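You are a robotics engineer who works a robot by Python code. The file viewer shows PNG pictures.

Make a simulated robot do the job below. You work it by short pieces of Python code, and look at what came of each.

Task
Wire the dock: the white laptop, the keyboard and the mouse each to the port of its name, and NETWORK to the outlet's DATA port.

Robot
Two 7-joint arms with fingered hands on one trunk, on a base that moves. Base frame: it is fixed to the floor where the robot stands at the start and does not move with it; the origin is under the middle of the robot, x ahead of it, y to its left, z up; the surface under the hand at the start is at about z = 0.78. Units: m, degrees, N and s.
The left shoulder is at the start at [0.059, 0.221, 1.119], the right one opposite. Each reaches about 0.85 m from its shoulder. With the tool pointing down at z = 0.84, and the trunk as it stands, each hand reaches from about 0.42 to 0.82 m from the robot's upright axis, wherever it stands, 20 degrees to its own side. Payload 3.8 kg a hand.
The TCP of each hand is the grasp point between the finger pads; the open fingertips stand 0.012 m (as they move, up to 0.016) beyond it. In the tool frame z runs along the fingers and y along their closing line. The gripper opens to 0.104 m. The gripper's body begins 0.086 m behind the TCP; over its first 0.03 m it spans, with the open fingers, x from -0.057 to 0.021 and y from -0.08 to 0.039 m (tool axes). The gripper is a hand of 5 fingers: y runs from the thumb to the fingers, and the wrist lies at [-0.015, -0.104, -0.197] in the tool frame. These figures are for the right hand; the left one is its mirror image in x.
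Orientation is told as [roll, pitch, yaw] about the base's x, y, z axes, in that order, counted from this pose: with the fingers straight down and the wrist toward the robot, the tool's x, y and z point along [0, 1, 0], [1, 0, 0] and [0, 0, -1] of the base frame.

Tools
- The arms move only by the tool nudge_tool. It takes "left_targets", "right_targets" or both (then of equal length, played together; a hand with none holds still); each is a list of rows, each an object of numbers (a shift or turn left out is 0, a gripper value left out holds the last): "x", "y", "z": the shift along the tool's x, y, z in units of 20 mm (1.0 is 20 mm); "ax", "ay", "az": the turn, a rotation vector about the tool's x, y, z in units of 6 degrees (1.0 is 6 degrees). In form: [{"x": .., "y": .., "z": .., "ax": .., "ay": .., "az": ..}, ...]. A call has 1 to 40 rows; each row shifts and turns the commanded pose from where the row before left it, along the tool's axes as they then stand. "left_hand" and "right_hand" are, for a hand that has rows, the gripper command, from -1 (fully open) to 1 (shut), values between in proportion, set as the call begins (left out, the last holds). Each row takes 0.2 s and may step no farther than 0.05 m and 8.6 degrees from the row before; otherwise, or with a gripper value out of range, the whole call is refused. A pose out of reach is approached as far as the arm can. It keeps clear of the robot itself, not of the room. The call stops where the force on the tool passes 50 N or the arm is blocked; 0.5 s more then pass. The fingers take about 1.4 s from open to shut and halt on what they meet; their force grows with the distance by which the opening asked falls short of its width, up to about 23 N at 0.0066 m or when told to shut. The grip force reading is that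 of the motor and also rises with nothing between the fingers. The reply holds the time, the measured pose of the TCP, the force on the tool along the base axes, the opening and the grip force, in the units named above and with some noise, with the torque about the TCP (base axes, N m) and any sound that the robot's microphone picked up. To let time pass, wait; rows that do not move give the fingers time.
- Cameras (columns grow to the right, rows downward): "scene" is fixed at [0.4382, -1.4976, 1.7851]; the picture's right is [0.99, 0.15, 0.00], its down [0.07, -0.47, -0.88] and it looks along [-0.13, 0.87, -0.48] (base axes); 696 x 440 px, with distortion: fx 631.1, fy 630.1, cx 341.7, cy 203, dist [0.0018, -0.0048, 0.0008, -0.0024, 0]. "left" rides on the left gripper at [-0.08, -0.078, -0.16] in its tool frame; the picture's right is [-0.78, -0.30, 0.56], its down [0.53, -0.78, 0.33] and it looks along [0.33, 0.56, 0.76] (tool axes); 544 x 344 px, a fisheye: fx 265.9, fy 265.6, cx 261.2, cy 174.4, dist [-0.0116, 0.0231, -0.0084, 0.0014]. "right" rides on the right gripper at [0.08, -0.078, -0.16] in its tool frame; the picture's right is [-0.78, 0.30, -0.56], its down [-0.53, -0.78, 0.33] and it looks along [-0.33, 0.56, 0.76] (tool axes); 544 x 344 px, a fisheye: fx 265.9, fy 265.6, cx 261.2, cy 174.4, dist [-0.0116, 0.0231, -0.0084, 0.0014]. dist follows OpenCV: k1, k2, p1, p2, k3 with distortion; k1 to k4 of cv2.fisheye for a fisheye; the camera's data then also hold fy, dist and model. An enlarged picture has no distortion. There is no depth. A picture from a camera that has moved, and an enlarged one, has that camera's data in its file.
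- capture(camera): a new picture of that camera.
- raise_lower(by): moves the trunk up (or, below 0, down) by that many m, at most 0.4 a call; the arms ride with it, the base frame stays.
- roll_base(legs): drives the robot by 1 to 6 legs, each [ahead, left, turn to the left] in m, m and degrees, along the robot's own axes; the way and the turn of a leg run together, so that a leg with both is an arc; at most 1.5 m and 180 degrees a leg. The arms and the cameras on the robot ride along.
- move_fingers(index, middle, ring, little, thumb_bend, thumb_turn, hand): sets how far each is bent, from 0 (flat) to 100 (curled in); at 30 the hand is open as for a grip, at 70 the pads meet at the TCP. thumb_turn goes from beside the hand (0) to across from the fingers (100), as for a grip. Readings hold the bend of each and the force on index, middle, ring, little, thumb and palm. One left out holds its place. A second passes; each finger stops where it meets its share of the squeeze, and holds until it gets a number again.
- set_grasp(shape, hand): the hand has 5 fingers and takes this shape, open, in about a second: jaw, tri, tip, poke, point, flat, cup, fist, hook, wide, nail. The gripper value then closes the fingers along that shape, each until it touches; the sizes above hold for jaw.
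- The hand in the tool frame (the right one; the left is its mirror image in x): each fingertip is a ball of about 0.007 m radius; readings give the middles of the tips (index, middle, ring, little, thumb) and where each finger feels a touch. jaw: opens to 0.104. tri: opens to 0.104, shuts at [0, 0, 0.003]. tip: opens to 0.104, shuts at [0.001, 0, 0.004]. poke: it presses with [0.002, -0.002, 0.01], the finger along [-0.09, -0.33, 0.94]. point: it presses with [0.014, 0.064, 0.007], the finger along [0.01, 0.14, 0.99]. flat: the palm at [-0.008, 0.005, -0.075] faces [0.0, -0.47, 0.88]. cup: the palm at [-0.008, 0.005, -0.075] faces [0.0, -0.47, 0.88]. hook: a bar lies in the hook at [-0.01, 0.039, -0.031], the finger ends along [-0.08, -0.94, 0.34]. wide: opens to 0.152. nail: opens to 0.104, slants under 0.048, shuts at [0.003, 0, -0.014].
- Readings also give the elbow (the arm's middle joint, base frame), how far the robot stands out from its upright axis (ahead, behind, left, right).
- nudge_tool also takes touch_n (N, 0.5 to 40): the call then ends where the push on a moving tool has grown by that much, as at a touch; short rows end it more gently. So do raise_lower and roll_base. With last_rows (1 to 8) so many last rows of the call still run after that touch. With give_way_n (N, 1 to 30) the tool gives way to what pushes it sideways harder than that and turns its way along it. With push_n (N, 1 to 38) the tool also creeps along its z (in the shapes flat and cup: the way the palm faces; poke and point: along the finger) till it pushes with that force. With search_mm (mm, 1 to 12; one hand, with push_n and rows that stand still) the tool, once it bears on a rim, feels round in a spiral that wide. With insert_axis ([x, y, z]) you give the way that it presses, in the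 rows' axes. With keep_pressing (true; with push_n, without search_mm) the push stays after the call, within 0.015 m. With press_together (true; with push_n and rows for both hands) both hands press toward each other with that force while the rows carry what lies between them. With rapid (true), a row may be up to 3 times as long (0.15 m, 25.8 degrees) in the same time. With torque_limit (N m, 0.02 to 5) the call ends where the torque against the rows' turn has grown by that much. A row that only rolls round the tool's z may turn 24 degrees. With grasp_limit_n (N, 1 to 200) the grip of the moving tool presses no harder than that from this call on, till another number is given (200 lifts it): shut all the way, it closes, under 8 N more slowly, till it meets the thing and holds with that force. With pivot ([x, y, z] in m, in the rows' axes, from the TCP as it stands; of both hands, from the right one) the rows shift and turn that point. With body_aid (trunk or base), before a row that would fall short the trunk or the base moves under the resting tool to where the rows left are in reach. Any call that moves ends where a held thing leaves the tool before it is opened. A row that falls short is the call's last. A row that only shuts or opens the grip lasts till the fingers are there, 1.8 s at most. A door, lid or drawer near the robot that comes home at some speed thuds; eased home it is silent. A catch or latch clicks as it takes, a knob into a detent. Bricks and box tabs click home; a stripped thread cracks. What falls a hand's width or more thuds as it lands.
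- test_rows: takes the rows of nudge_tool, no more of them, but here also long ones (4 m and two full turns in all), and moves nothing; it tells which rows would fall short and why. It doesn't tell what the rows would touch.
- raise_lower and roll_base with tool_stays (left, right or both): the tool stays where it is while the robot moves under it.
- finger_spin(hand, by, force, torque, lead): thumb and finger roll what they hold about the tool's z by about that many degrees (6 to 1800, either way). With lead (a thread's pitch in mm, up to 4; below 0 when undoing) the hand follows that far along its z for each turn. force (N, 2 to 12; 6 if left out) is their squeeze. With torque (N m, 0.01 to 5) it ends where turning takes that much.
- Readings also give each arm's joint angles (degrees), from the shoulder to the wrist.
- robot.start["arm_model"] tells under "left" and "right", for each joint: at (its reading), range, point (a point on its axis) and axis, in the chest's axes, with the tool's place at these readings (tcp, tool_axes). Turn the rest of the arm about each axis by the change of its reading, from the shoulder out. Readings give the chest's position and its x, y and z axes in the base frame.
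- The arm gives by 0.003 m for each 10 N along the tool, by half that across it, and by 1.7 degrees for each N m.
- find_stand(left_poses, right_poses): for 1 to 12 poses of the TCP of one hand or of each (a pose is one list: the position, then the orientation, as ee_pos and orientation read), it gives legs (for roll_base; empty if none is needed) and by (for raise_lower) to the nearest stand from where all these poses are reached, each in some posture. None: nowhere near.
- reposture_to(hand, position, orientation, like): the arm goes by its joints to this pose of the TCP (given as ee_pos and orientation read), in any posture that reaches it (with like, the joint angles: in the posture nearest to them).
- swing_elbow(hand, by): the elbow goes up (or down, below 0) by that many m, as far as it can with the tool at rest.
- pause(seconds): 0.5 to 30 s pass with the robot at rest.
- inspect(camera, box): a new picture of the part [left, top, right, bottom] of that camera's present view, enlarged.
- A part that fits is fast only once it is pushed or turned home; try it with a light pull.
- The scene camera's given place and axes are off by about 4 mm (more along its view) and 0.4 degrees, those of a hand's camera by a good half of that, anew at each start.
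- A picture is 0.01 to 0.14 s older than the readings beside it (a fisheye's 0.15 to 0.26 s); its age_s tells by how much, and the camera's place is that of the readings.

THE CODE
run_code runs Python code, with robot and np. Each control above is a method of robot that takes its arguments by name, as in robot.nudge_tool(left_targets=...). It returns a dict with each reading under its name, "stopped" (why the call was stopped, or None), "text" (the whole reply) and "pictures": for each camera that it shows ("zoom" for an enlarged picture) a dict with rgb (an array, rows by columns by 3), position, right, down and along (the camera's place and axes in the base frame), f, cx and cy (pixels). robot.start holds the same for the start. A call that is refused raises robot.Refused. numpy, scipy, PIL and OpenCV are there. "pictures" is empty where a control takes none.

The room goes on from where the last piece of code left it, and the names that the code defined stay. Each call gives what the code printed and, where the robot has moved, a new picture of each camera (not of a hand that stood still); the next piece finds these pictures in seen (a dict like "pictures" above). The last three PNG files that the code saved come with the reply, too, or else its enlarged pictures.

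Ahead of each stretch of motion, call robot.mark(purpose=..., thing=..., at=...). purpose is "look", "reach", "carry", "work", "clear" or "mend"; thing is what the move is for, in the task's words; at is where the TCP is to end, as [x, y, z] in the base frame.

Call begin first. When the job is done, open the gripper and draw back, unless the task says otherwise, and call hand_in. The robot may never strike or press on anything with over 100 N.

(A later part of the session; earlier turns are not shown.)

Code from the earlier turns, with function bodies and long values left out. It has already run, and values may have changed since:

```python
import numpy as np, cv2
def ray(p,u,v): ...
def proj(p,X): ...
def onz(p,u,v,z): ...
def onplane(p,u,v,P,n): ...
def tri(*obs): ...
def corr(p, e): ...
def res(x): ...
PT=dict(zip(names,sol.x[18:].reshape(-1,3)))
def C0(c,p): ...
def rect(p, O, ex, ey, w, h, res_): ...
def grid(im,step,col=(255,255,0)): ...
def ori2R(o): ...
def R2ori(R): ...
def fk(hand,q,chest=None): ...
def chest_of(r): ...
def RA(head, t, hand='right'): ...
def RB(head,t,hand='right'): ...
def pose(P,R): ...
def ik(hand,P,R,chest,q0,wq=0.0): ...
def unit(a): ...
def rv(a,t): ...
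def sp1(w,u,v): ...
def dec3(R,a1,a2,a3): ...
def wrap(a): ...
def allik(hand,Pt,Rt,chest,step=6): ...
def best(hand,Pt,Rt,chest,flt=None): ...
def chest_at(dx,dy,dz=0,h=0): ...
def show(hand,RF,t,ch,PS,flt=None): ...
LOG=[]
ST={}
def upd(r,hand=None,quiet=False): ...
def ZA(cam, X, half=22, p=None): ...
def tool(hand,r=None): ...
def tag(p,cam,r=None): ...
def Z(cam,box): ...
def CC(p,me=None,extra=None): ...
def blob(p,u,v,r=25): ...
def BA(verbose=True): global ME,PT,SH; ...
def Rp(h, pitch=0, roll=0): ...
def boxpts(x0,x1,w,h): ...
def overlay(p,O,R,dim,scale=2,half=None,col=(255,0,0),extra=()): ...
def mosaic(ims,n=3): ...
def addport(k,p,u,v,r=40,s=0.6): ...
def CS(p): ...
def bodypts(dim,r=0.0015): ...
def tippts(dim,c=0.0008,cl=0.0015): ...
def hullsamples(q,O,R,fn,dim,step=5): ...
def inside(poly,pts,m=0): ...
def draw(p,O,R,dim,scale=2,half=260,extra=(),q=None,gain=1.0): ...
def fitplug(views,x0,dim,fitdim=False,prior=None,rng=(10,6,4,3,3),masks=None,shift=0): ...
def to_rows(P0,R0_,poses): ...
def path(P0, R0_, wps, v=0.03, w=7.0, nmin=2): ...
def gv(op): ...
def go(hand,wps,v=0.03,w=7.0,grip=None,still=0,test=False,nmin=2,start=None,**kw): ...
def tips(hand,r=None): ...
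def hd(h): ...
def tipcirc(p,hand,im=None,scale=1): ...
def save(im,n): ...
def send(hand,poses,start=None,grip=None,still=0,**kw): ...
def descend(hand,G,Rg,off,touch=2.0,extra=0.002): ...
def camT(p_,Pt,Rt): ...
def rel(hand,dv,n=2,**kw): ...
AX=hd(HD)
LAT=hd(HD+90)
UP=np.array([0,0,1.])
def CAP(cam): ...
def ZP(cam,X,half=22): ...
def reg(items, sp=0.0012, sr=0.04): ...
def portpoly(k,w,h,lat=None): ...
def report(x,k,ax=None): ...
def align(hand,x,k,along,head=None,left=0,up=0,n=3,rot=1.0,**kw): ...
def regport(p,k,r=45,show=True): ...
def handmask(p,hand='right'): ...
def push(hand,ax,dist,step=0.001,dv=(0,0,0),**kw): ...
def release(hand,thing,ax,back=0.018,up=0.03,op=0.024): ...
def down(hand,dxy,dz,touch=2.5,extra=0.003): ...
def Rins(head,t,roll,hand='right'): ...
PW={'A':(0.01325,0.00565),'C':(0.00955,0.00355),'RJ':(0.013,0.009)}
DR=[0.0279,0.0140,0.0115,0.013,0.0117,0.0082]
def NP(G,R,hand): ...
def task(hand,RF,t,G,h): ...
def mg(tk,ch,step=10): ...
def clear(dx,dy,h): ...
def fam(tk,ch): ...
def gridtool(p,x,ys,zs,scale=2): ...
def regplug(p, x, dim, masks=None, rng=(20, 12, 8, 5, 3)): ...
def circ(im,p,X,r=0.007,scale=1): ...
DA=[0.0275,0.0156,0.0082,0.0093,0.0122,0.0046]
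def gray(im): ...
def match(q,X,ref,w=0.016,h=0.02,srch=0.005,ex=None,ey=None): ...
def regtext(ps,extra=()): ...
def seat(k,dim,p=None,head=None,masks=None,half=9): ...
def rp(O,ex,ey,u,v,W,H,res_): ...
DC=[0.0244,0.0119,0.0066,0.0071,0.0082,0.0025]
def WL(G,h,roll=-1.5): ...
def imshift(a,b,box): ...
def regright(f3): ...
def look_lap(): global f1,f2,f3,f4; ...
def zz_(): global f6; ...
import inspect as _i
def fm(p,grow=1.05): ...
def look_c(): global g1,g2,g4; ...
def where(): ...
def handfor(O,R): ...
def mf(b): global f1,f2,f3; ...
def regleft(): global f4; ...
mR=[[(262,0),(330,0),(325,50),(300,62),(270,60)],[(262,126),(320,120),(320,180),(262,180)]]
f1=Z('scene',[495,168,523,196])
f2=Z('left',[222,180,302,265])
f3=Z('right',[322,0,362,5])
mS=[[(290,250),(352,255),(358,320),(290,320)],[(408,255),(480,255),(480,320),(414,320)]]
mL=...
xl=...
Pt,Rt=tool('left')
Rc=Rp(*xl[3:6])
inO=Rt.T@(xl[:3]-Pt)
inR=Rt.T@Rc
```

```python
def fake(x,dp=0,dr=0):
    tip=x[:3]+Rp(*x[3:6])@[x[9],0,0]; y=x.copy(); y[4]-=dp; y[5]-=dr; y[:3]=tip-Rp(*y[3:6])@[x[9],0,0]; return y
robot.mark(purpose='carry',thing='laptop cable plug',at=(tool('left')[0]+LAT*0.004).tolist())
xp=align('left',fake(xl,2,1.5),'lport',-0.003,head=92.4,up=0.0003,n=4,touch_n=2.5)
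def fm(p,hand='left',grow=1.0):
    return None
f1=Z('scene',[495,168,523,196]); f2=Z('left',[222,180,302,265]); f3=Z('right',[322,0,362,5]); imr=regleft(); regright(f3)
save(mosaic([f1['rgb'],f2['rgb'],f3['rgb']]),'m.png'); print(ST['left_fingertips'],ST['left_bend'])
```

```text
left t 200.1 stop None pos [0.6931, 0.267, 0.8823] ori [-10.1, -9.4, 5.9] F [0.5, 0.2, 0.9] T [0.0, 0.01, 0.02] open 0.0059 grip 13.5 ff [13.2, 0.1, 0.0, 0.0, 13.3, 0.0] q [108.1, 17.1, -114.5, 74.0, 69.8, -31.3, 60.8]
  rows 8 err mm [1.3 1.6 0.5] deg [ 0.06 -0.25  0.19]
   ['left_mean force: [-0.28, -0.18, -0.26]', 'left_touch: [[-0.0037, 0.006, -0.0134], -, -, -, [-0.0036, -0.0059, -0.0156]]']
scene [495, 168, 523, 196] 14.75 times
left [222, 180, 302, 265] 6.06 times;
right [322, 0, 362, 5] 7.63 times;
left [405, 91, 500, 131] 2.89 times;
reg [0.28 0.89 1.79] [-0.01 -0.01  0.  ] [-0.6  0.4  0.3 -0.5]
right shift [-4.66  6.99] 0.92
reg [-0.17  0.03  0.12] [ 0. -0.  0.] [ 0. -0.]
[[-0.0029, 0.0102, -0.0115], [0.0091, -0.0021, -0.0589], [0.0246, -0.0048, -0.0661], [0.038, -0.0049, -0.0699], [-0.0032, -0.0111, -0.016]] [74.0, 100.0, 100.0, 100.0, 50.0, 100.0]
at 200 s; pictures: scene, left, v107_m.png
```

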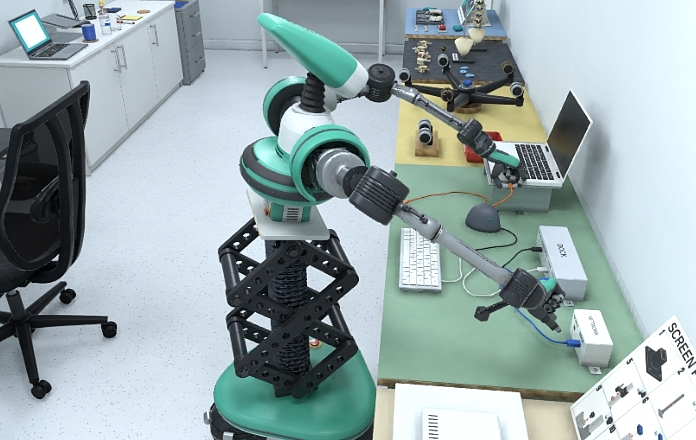

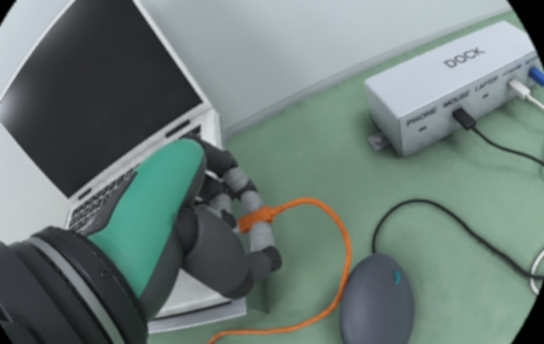

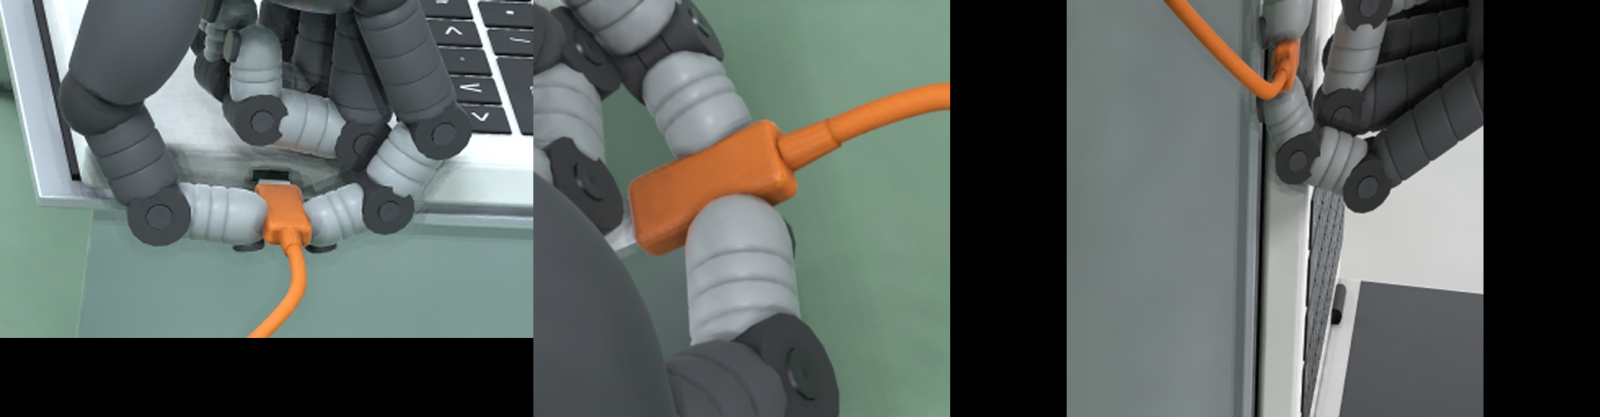

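```python
mS=[[(290,245),(340,248),(348,320),(290,320)],[(404,255),(480,240),(480,320),(408,320)]]
mL=[[(198,330),(215,280),(270,252),(325,280),(345,330),(345,440),(198,440)],[(0,170),(70,180),(120,250),(120,290),(100,315),(100,400),(0,400)]]
mR=[[(255,0),(330,0),(325,45),(295,56),(262,55)],[(255,122),(320,116),(320,180),(262,180)]]
def lfit(x0):
    x=fitplug([f1,f2,f3],x0[:6],DC,False,masks=[mS,mL,mR],rng=(8,6,5,4,3,3),prior=[.002,.002,.002,3,3,3],shift=2); report(x,'lport',LAT)
    pp=[portpoly('lport',0.00955,0.00355,np.cross(UP,LAT))]
    save(mosaic([draw(f1,x[:3],Rp(*x[3:6]),DC,4,300,pp),draw(f2,x[:3],Rp(*x[3:6]),DC,2,300,pp),draw(f3,x[:3],Rp(*x[3:6]),DC,4,300,pp)]),'n.png'); return x
xq=xp.copy(); xq[4]+=2; xq[5]+=1.5
xl=lfit(xq); zz_()
```

```text
fit [0.6889 0.2789 0.8965] [94.   1.6  4.1] [24.4 11.9  6.6  7.1  8.2  2.5] med px 0.3 n 153 shift [[0.1, -0.3], [0.2, 0.7], [0.3, 0.9]]
tip rel port: along -3.7 left 0.1 up 0.4 | heading 1.6 pitch 1.6 roll 4.1
left [228, 215, 262, 249] 7.63 times;
at 200 s; pictures: v108_n.png, v109_z.png
```

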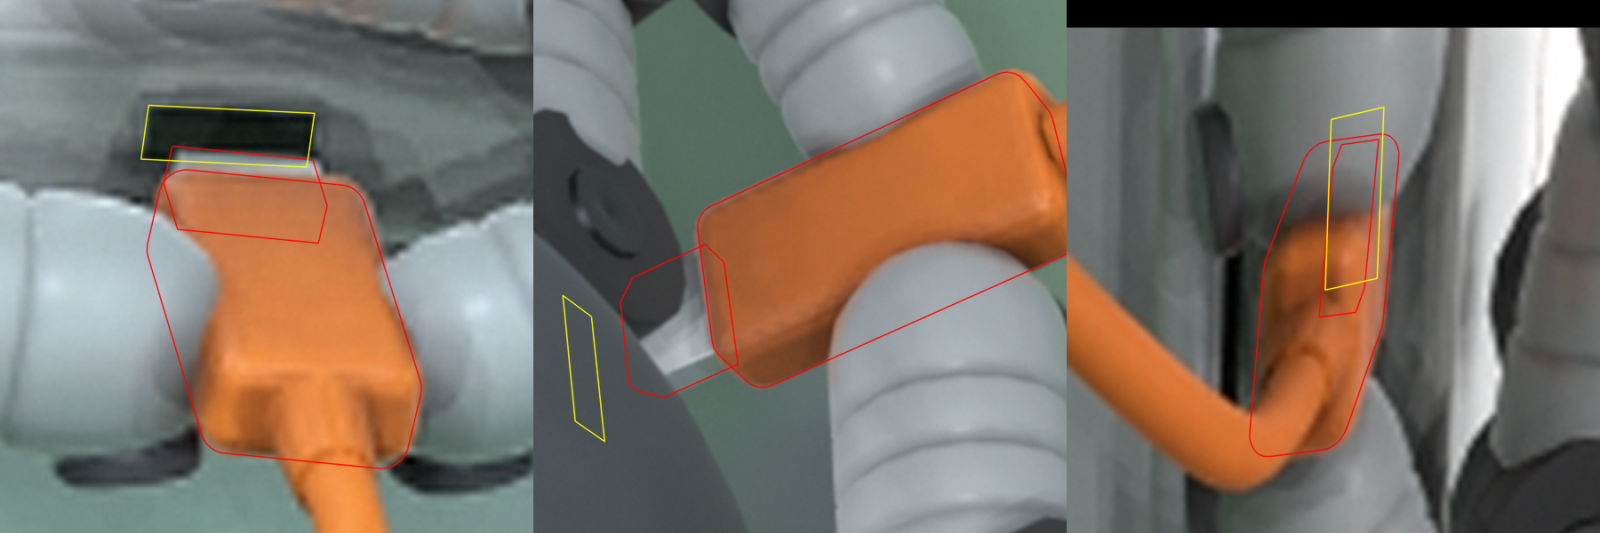

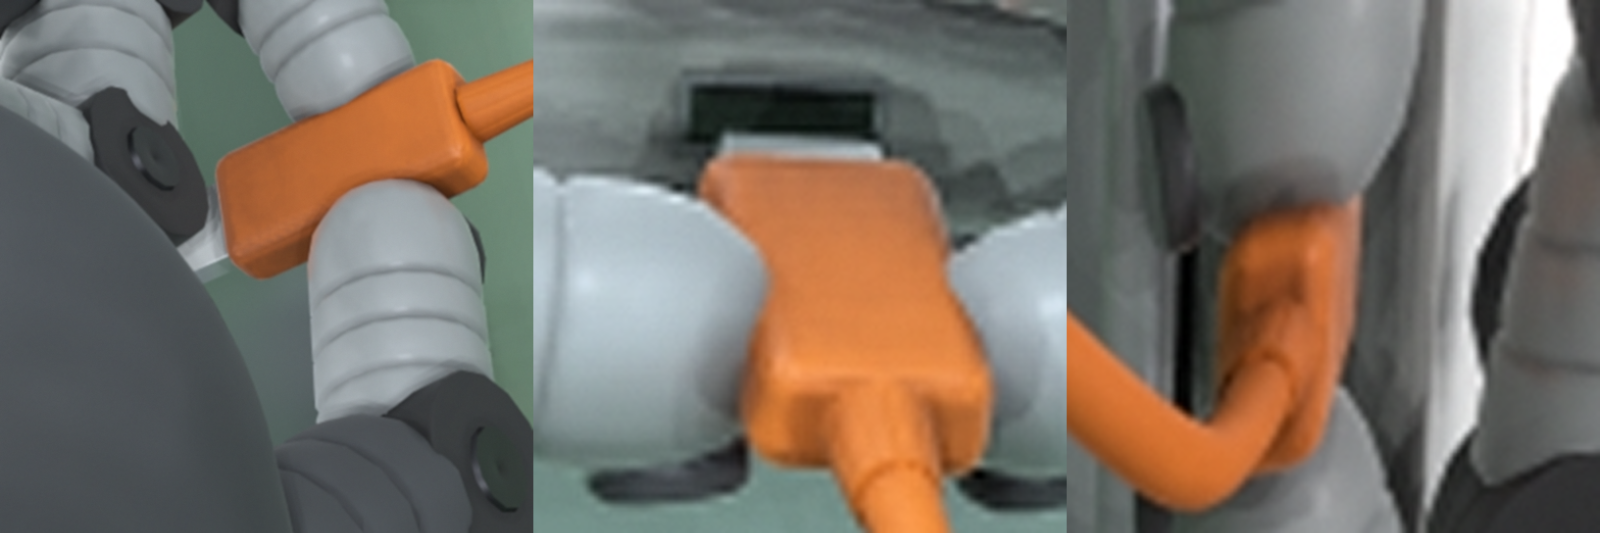

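```python
xp=align('left',fake(xl,1.6,2.5),'lport',-0.0008,head=92.4,left=0.0003,up=0.0004,n=4,touch_n=1.8)
def lk():
    global f1,f2,f3
    f1=Z('scene',[495,168,523,196]); f2=Z('left',[222,180,302,265]); f3=Z('right',[322,0,362,5]); regleft(); regright(f3)
lk(); xq=xp.copy(); xq[4]+=1.6; xq[5]+=2.5; xl=lfit(xq); zz_()
```

```text
left t 201.7 stop None pos [0.691, 0.2677, 0.8826] ori [-10.0, -10.7, 4.2] F [0.7, -1.1, 0.2] T [-0.01, -0.02, 0.02] open 0.0059 grip 12.9 ff [13.2, 0.0, 0.0, 0.0, 13.0, 0.0] q [108.0, 18.4, -114.6, 75.1, 68.4, -29.3, 60.0]
  rows 6 err mm [-1.7 -2.1  0.2] deg [ 0.08  0.29 -0.11]
   ['left_mean force: [0.19, -0.12, -0.55]', 'left_touch: [[-0.0026, 0.0061, -0.0127], -, -, -, [-0.004, -0.006, -0.0156]]']
scene [495, 168, 523, 196] 14.75 times
left [222, 180, 302, 265] 6.06 times;
right [322, 0, 362, 5] 7.63 times;
left [404, 89, 497, 129] 2.98 times;
reg [-0.76  1.06  0.86] [ 0.    0.   -0.01] [-0.8  0.1  0.6 -0. ]
right shift [-4.8   6.76] 0.9
reg [-0.15  0.04  0.19] [ 0. -0.  0.] [ 0. -0.]
fit [0.6876 0.2817 0.8964] [92.2  0.9  2.6] [24.4 11.9  6.6  7.1  8.2  2.5] med px 0.35 n 151 shift [[1.4, -0.3], [0.3, 2.6], [0.6, 0.7]]
tip rel port: along -0.8 left 1.0 up 0.2 | heading -0.2 pitch 0.9 roll 2.6
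left [228, 215, 262, 249] 7.63 times;
at 202 s; pictures: scene, v110_n.png, v111_z.png
```

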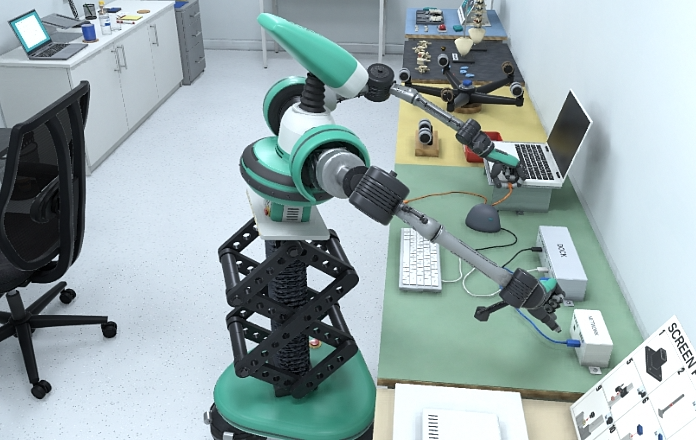

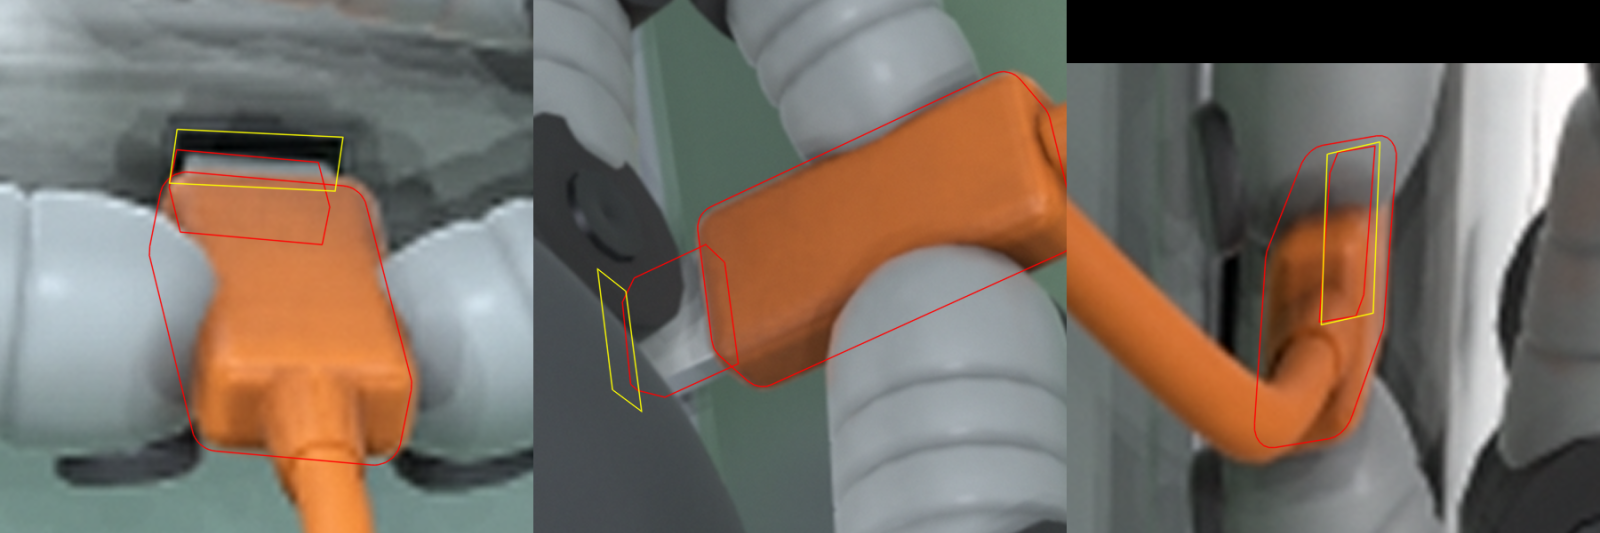

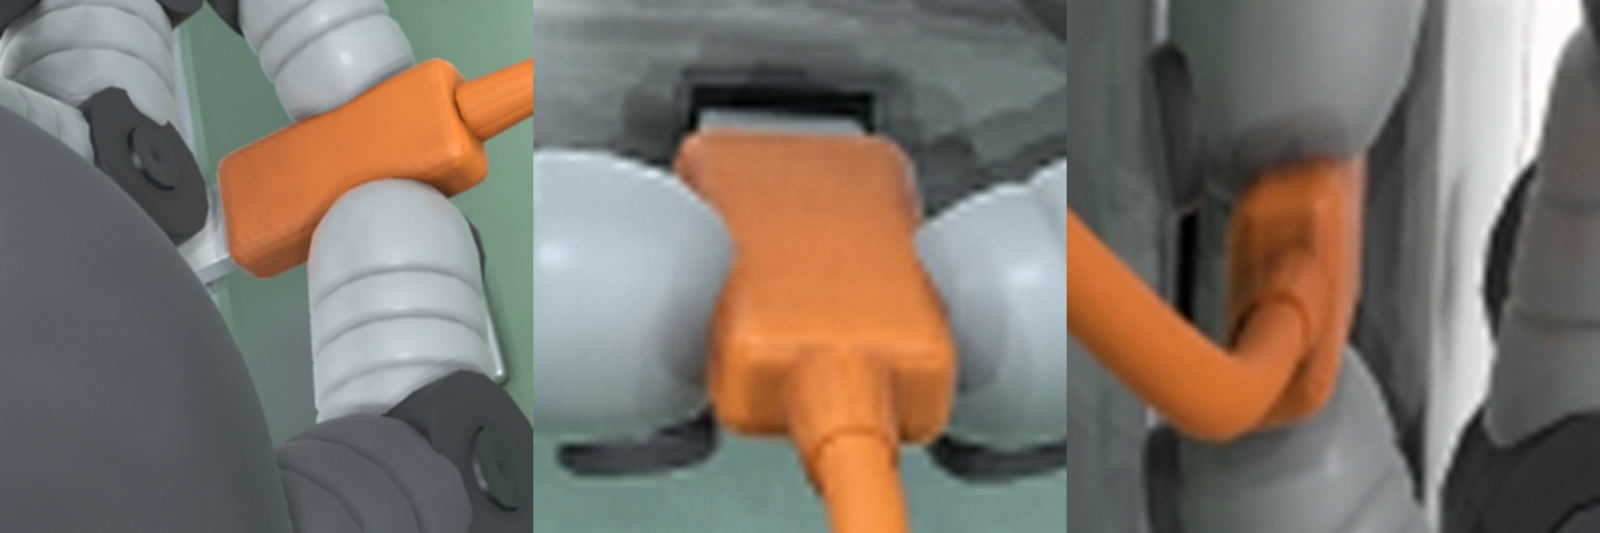

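```python
Pin0=tool('left')[0].copy()
robot.mark(purpose='work',thing='laptop cable plug',at=(Pin0+LAT*0.008).tolist())
r=push('left',LAT,0.004,0.0005,dv=UP*0.0002+AX*0.0001,touch_n=3)
lk(); xq=xl.copy(); xq[:3]+=LAT*0.003; xl=lfit(xq); zz_()
```

```text
left t 204.4 stop stopped in row 8 (left hand): the force on the tool changed by as much as was asked; the commanded pose now lies on the row's line, as far along as the tool got pos [0.6918, 0.2708, 0.8832] ori [-9.8, -10.8, 4.1] F [1.2, -2.8, -1.3] T [0.04, 0.02, -0.03] open 0.0059 grip 13.2 ff [13.3, 0.1, 0.0, 0.0, 12.6, 0.0] q [107.9, 18.7, -114.5, 75.0, 68.7, -29.3, 59.3]
  rows 8 err mm [ 0.9 -0.9  0.4] deg [ 0.2  -0.09 -0.06]
   ["stopped in row 8 (left hand): the force on the tool changed by as much as was asked; the commanded pose now lies on the row's line, as far along as the tool got", 'left_touch: [[-0.003, 0.0066, -0.0125], -, -, -, [-0.0037, -0.0066, -0.0154]]']
  moved 3.1 tips [-0.0029, 0.0102, -0.0115] [-0.0041, -0.0114, -0.0158]
scene [495, 168, 523, 196] 14.75 times
left [222, 180, 302, 265] 6.06 times;
right [322, 0, 362, 5] 7.63 times;
left [405, 87, 497, 127] 2.99 times;
reg [2.21 1.33 1.04] [-0.   -0.01  0.01] [-0.1  0.2 -0.2 -0.4]
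right shift [-4.99  7.03] 0.96
reg [-0.21  0.04  0.16] [ 0. -0.  0.] [ 0. -0.]
fit [0.6881 0.2836 0.8966] [93.9 -0.3  3.9] [24.4 11.9  6.6  7.1  8.2  2.5] med px 0.41 n 151 shift [[-2.0, 0.0], [-0.2, -0.6], [-0.7, -0.1]]
tip rel port: along 1.0 left 0.7 up 0.3 | heading 1.5 pitch -0.3 roll 3.9
left [228, 215, 262, 249] 7.63 times;
at 204 s; pictures: scene, v112_n.png, v113_z.png
```

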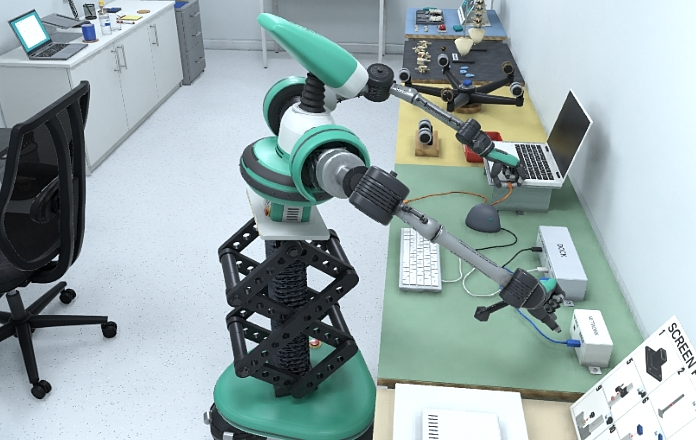

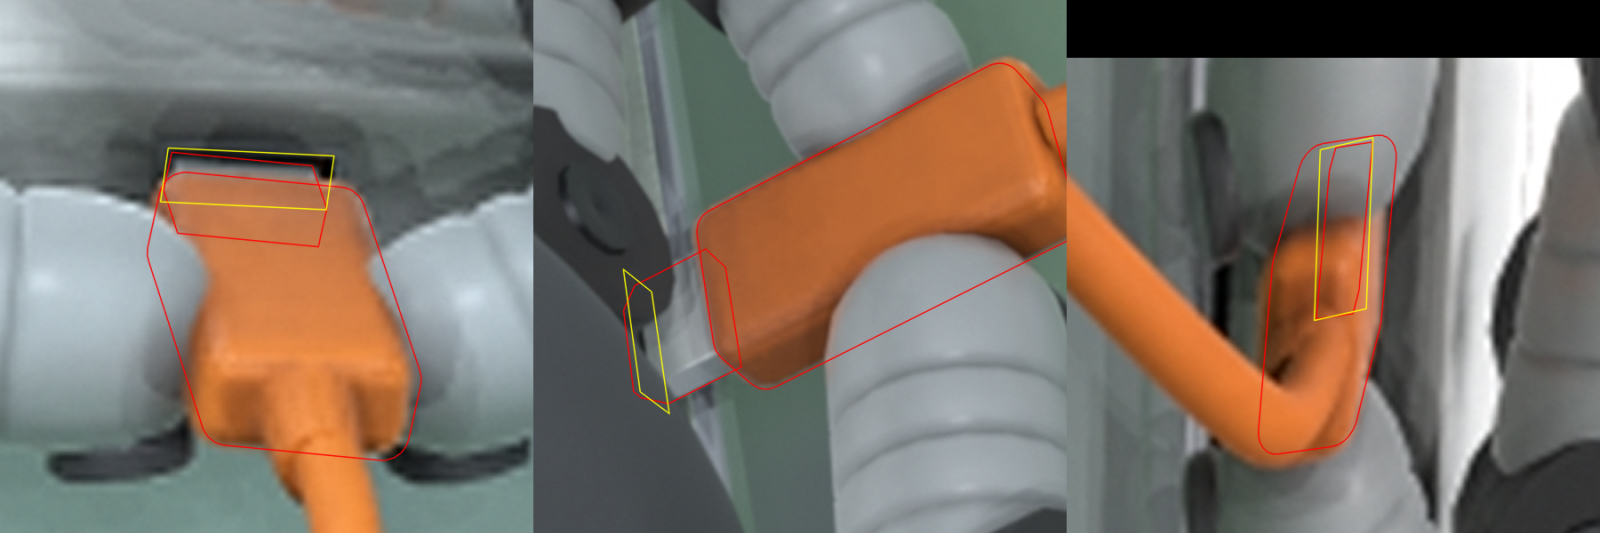

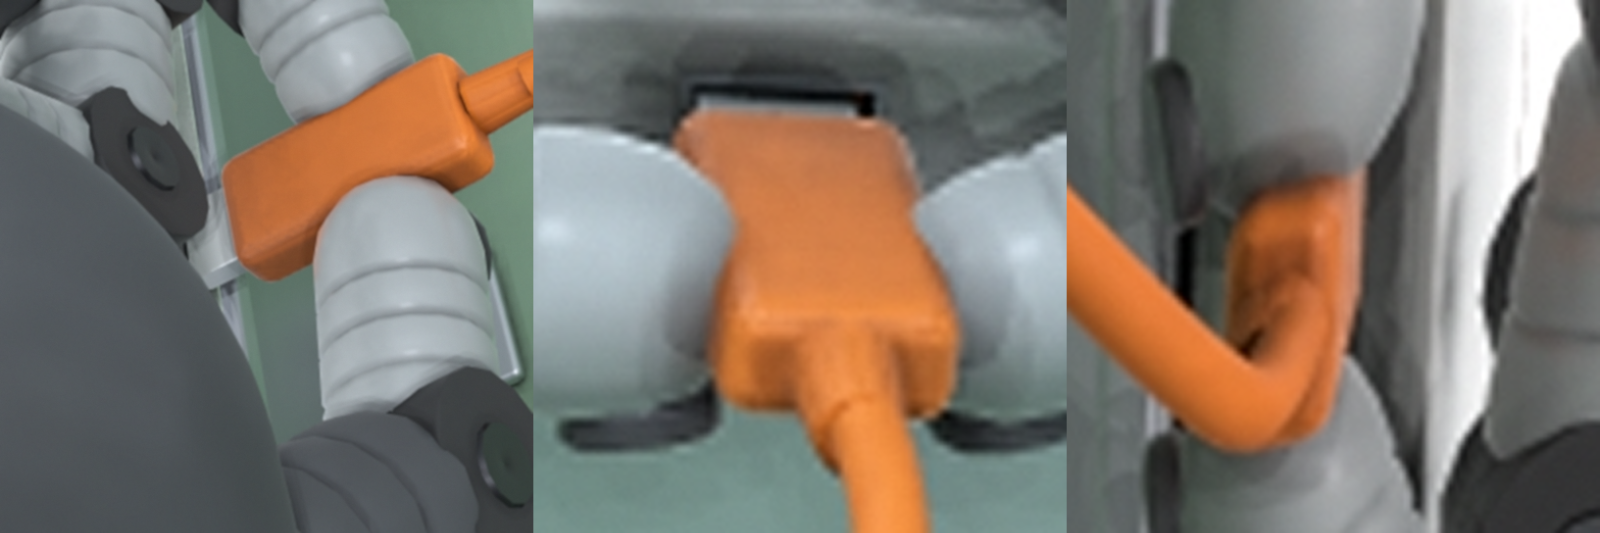

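```python
f6=Z('left',[222,218,250,246]); im=f6['rgb']
c=im[230:430,150:350]; g=(255*np.clip((c/255.)**0.8,0,1)).astype(np.uint8)
s=cv2.resize(f1['rgb'][205:265,315:395],None,fx=10,fy=10,interpolation=cv2.INTER_CUBIC)
save(mosaic([cv2.resize(g,None,fx=4,fy=4,interpolation=cv2.INTER_CUBIC),(255*(s/255.)**0.6).astype(np.uint8)]),'m.png'); save(im,'n.png')
```

```text
left [222, 218, 250, 246] 7.63 times;
at 204 s; pictures: v114_m.png, v115_n.png
```

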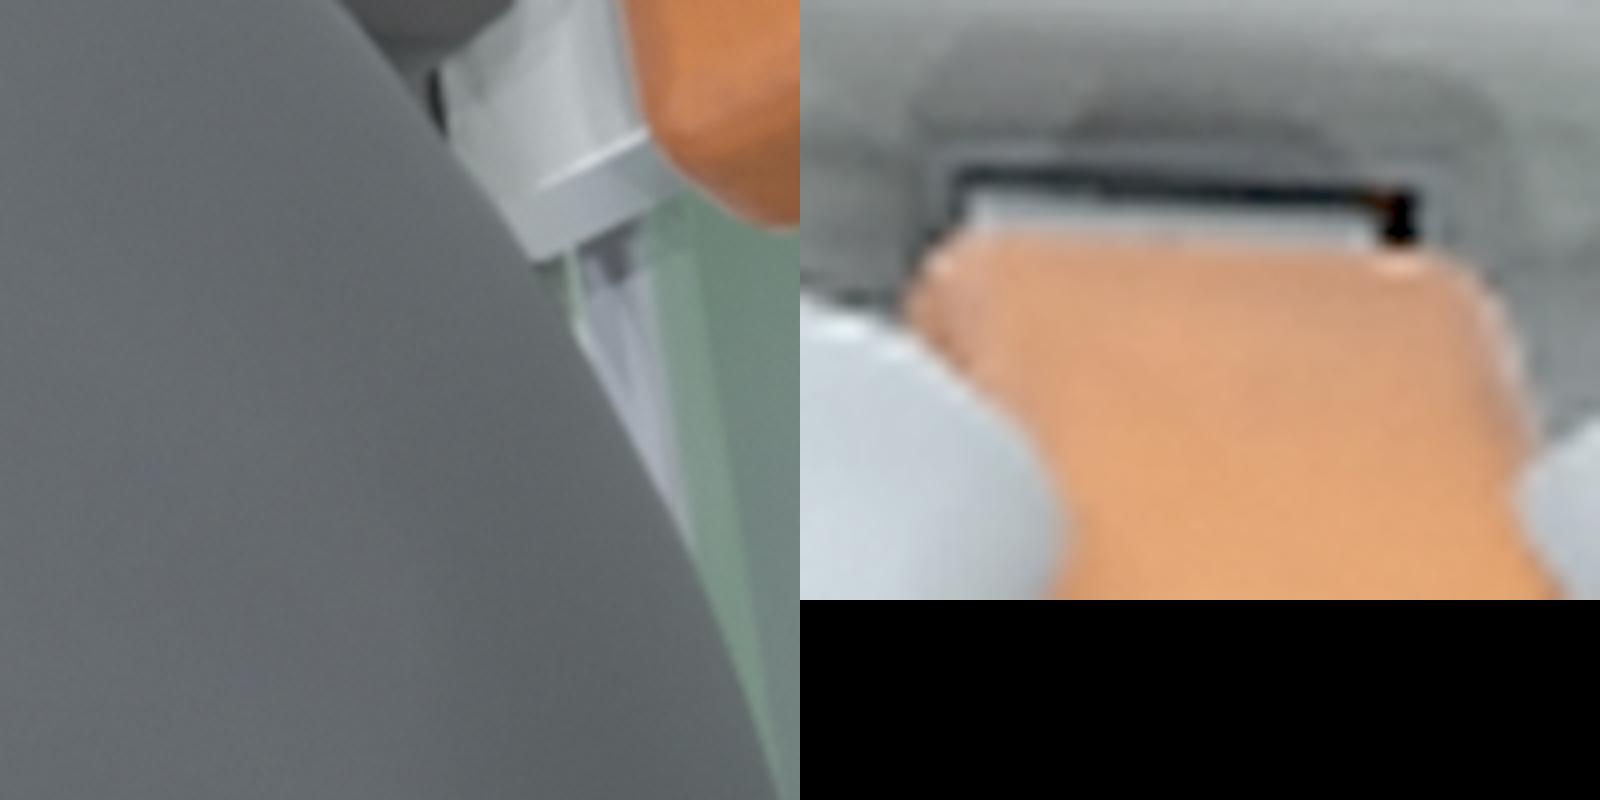

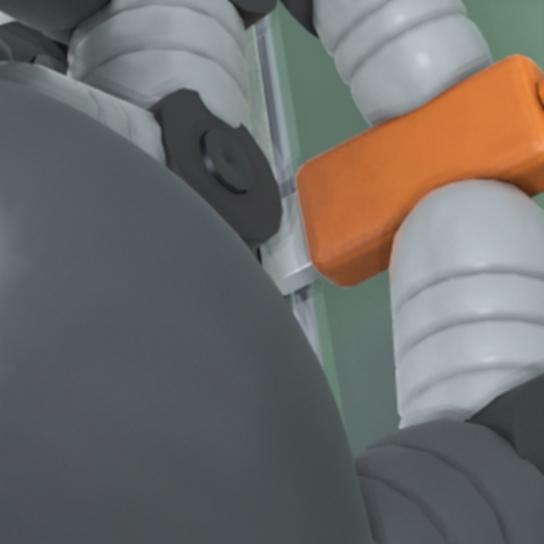

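```python
r=upd(robot.pause(seconds=1.0),'left'); print([l for l in r['text'].split('\n') if 'left' in l and ('mean' in l or 'force' in l or 'torque' in l)])
for r_ in LOG:
    if 165<r_.get('time_s',0)<173 and r_.get('left_ee_pos'): print(r_['time_s'],r_['left_ee_pos'],r_['left_ft_force'],r_['stopped'])
for r_ in LOG:
    if (28<r_.get('time_s',0)<42 or 92<r_.get('time_s',0)<105) and r_.get('right_ee_pos'): print(r_['time_s'],r_['right_ee_pos'],r_['right_ft_force'],(r_['stopped'] or '')[:20],[l for l in r_['text'].split('\n') if 'heard' in l])
print(DA,DR,PW)
```

```text
left t 205.4 stop None pos [0.6918, 0.2708, 0.8829] ori [-9.8, -10.8, 4.1] F [0.6, -2.3, -0.2] T [0.06, 0.01, -0.01] open 0.006 grip 13.1 ff [13.0, 0.0, 0.0, 0.1, 12.6, 0.0] q [107.9, 18.7, -114.5, 74.9, 68.8, -29.3, 59.3]
['left_ft_force: [0.6, -2.3, -0.2]', 'left_mean force: [0.66, -2.41, 0.0]', 'left_ft_torque: [0.06, 0.01, -0.01]', 'left_gripper_force: 13.1', 'left_finger forces: [13.0, 0.0, 0.0, 0.1, 12.6, 0.0]']
165.6 [0.6901, 0.2561, 0.8869] [0.7, 0.3, -0.5] None
166.6 [0.6916, 0.2656, 0.8877] [-0.3, 0.7, 0.1] None
168.9 [0.6905, 0.2714, 0.8863] [0.2, 0.1, -0.1] stopped in row 9 (left hand): the force on the tool changed by as much as was asked; the commanded pose now lies on the row's line, as far along as the tool got
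169.8 [0.693, 0.2706, 0.8867] [-0.5, 0.2, -0.4] None
171.1 [0.693, 0.2669, 0.8872] [-0.5, -0.3, 0.2] None
172.7 [0.6934, 0.2725, 0.8875] [0.4, -2.6, -1.1] None
29.6 [0.7254, 0.0415, 0.8195] [-0.1, -0.4, 0.1]  []
30.8 [0.7257, 0.0437, 0.8226] [0.3, 0.6, -0.1]  []
31.9 [0.7359, 0.0429, 0.8243] [-0.2, -0.9, -0.4]  []
35.1 [0.7443, 0.0434, 0.8242] [-4.5, -0.5, 0.8] stopped in row 13 (r []
38.0 [0.752, 0.0436, 0.8256] [-14.1, -1.0, 1.4]  ['heard: snap']
39.8 [0.7498, 0.0415, 0.8247] [-4.1, -0.5, -0.2]  []
41.3 [0.7485, 0.0416, 0.8233] [2.7, 0.0, -0.4]  []
92.6 [0.6619, -0.3336, 0.8505] [0.3, -0.5, -0.5]  []
94.5 [0.7146, -0.0446, 0.8518] [-0.9, -0.4, 0.0]  []
96.2 [0.7275, -0.0584, 0.8065] [0.6, -0.5, -0.9]  []
98.9 [0.7446, -0.0587, 0.8083] [-2.2, 0.2, -0.3] stopped in row 11 (r []
102.1 [0.7549, -0.0573, 0.8072] [-10.4, -2.4, 0.1]  ['heard: snap']
103.9 [0.7512, -0.0584, 0.8072] [5.5, 0.5, -0.6]  []
[0.0275, 0.0156, 0.0082, 0.0093, 0.0122, 0.0046] [0.0279, 0.014, 0.0115, 0.013, 0.0117, 0.0082] {'A': (0.01325, 0.00565), 'C': (0.00955, 0.00355), 'RJ': (0.013, 0.009)}
at 205 s; pictures: scene
```

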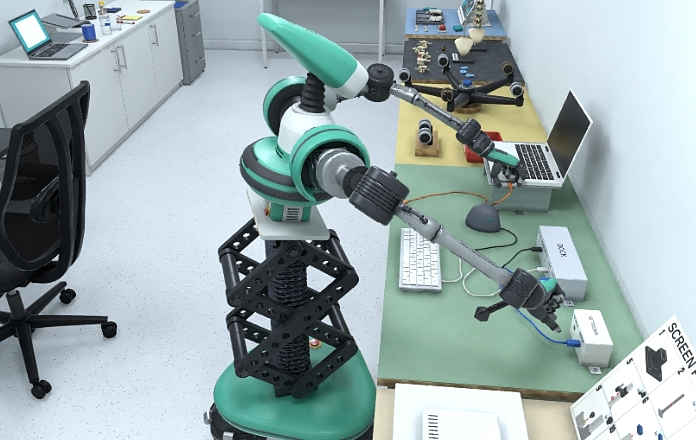

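```python
r=push('left',LAT,0.004,0.0005,dv=UP*0.0003+AX*0.0003,touch_n=5)
lk(); xq=xl.copy(); xq[:3]+=LAT*0.0015; xl=lfit(xq); zz_()
```

```text
left t 207.2 stop None pos [0.6917, 0.2716, 0.8822] ori [-9.8, -10.8, 4.1] F [0.7, -5.2, 0.4] T [0.1, 0.0, -0.01] open 0.0054 grip 13.3 ff [12.5, 0.0, 0.0, 0.0, 12.0, 0.1] q [107.8, 18.9, -114.4, 74.9, 69.2, -29.2, 58.7]
  rows 8 err mm [-0.2 -3.2 -1. ] deg [0. 0. 0.]
   ['left_touch: [[-0.0026, 0.0076, -0.0128], -, -, -, [-0.0041, -0.005, -0.0146]]']
  moved 0.8 tips [-0.0034, 0.0105, -0.0122] [-0.0049, -0.0103, -0.0174]
scene [495, 168, 523, 196] 14.75 times
left [222, 180, 302, 265] 6.06 times;
right [322, 0, 362, 5] 7.63 times;
left [407, 87, 499, 127] 2.95 times;
reg [-0.28 -0.44  1.88] [-0.01 -0.01 -0.  ] [-0.3  0.5  0.2 -0.6]
right shift [-4.93  5.8 ] 0.93
reg [-0.04  0.02  0.24] [ 0. -0.  0.] [ 0. -0.]
fit [0.688  0.2841 0.8968] [94.  -1.4  6. ] [24.4 11.9  6.6  7.1  8.2  2.5] med px 0.27 n 149 shift [[-0.1, 0.1], [-0.1, -0.0], [-0.1, 0.1]]
tip rel port: along 1.5 left 0.8 up 0.3 | heading 1.6 pitch -1.4 roll 6.0
left [228, 215, 262, 249] 7.63 times;
at 207 s; pictures: scene, v116_n.png, v117_z.png
```

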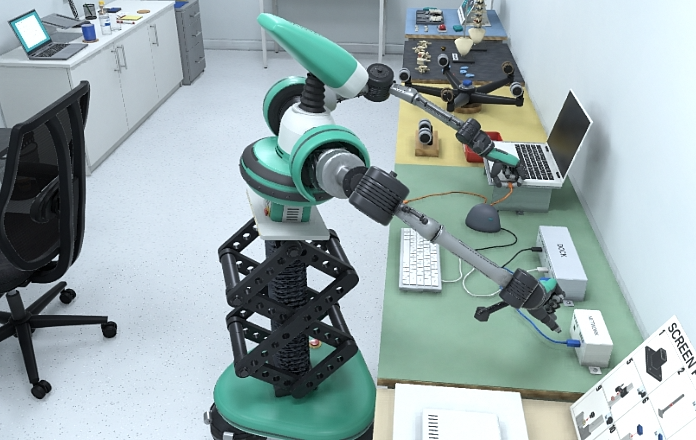

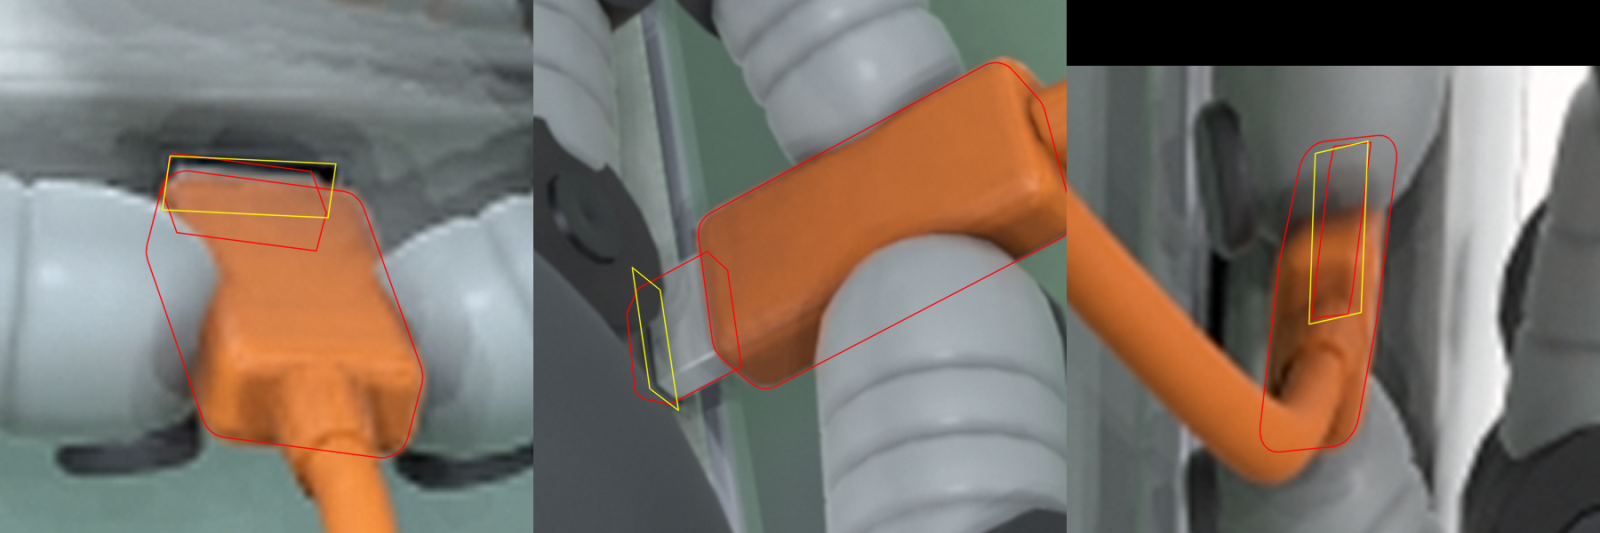

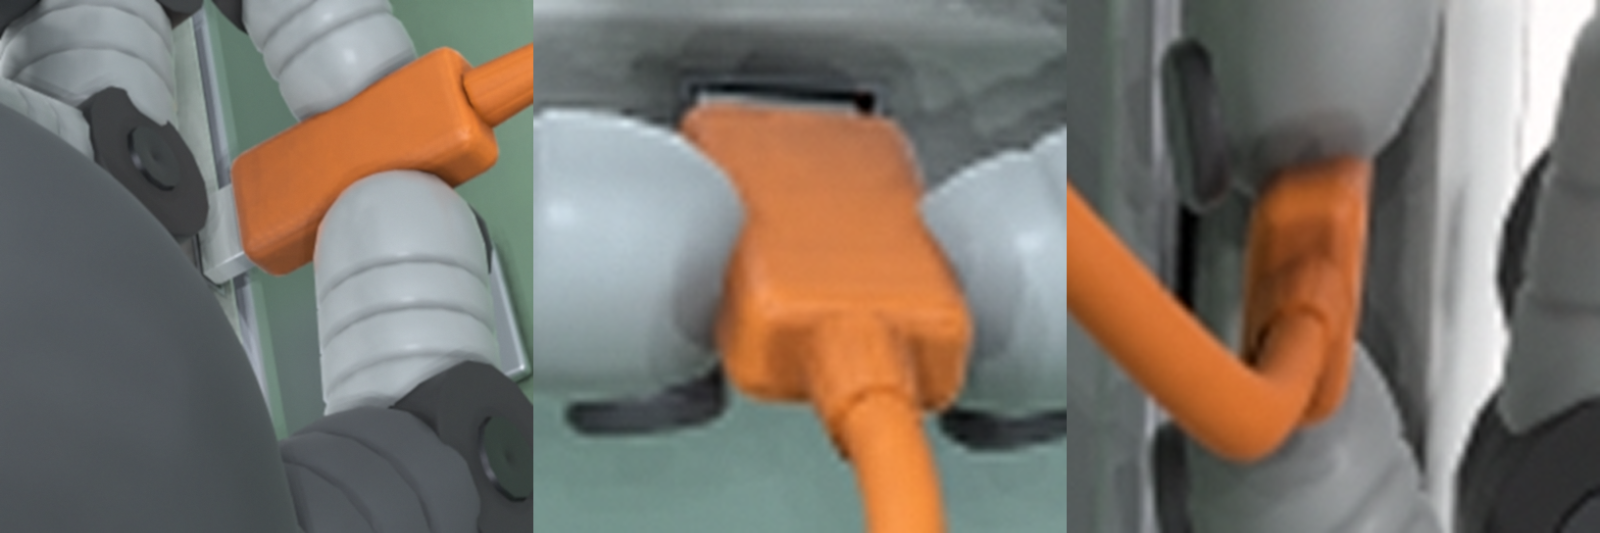

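```python
f6=Z('left',[222,218,250,246]); im=f6['rgb']
c=im[170:330,220:380]; g=np.clip((c.astype(float)-50)*1.7,0,255).astype(np.uint8)
s=cv2.resize(f1['rgb'][205:265,315:395],None,fx=10,fy=10,interpolation=cv2.INTER_CUBIC)
save(mosaic([cv2.resize(g,None,fx=5,fy=5,interpolation=cv2.INTER_CUBIC),(255*(s/255.)**0.6).astype(np.uint8)]),'m.png')
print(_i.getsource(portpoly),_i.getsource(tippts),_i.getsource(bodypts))
```

```text
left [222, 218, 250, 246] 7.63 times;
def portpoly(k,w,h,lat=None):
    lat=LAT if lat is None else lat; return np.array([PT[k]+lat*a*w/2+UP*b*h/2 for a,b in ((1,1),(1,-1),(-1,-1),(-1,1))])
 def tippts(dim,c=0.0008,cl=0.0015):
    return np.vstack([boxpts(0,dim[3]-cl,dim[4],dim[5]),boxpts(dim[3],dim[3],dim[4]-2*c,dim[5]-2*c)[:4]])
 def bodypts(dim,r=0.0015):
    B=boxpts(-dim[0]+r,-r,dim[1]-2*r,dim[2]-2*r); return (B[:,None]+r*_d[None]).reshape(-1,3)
at 207 s; pictures: v118_m.png
```

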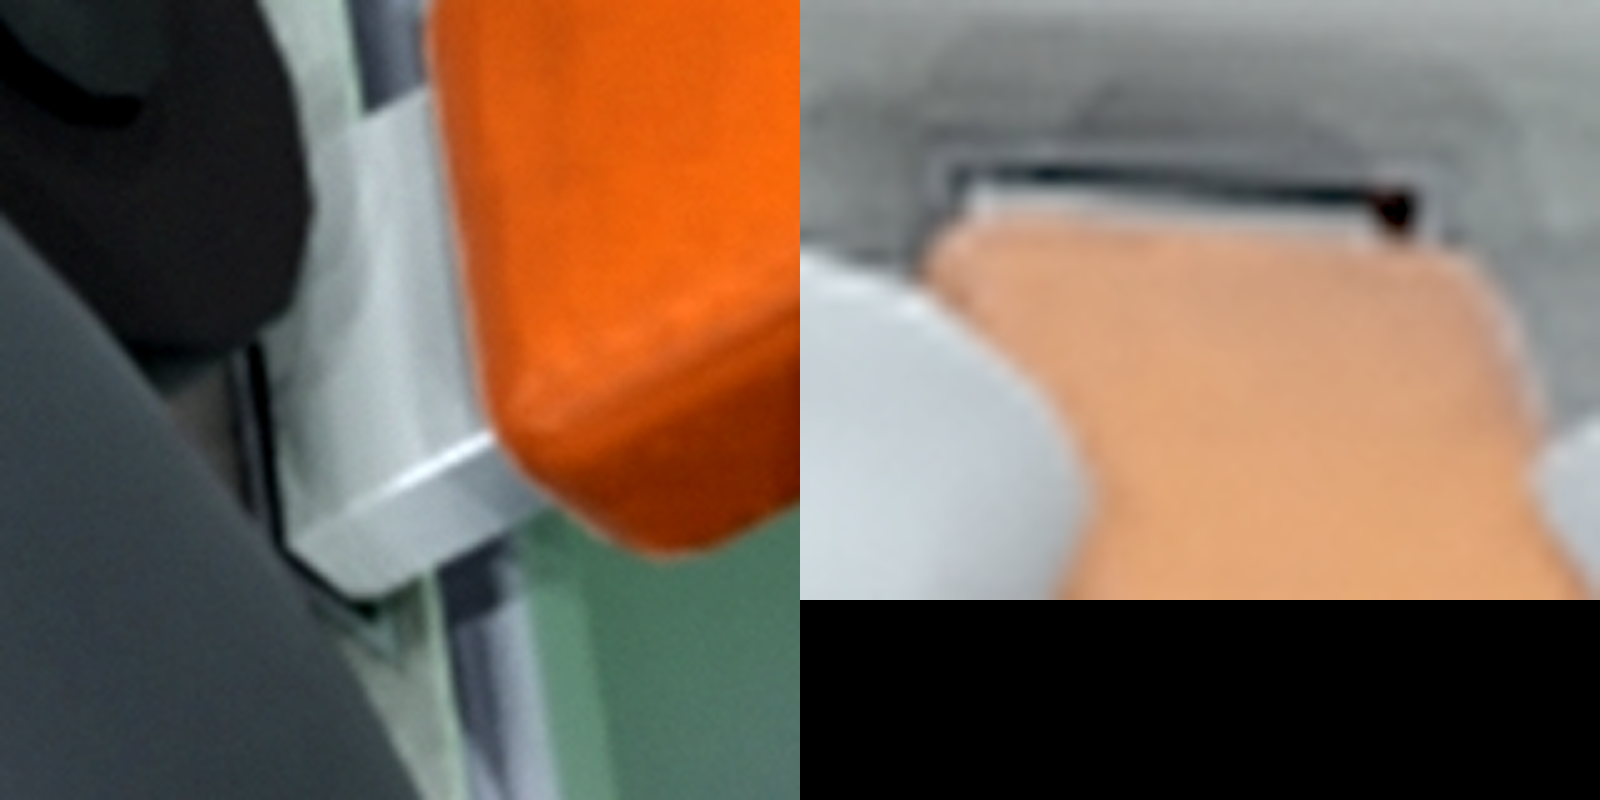

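```python
Pt,Rt=tool('left'); C=PT['lport']; n=13; poses=[]
for i in range(1,n+1):
    D=rv(LAT,np.radians(-2*min(1,i/5))); poses.append((C+D@(Pt-C)+LAT*0.001*i+AX*0.0002*min(1,i/3),D@Rt))
robot.mark(purpose='work',thing='laptop cable plug',at=(Pt+LAT*0.008).tolist())
r=send('left',poses,touch_n=8.5); print([l for l in r['text'].split('\n') if 'heard' in l], ((tool('left')[0]-Pt)@LAT*1000).round(1))
lk(); xq=xl.copy(); xq[:3]+=LAT*0.004; xq[3:6]=[92.4,0,2]; zz_()
```

```text
left t 210.1 stop None pos [0.6918, 0.2849, 0.8834] ori [-9.9, -12.9, 4.1] F [-0.6, -6.6, -0.3] T [0.05, 0.02, 0.06] open 0.0053 grip 13.5 ff [12.2, 0.0, 0.0, 0.0, 13.8, 0.0] q [107.3, 21.1, -114.3, 76.2, 64.9, -27.4, 60.9]
  rows 13 err mm [-0.   0.3  1.1] deg [-0.03 -0.1  -0.02]
   ['left_touch: [[-0.0034, 0.0072, -0.0131], -, -, -, [-0.0039, -0.0059, -0.0148]]']
[] 13.3
scene [495, 168, 523, 196] 14.75 times
left [222, 180, 302, 265] 6.06 times;
right [322, 0, 362, 5] 7.63 times;
left [417, 84, 506, 124] 2.85 times;
reg [ 1.3  -0.43  3.25] [-0.02 -0.02  0.  ] [-0.4  0.3  0.2 -0.7]
right shift [-5.36 12.19] 0.48
reg [-0.95  0.16  0.21] [0.   0.   0.01] [ 0.  -0.1]
left [228, 215, 262, 249] 7.63 times;
at 210 s; pictures: scene, left, v119_z.png
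```

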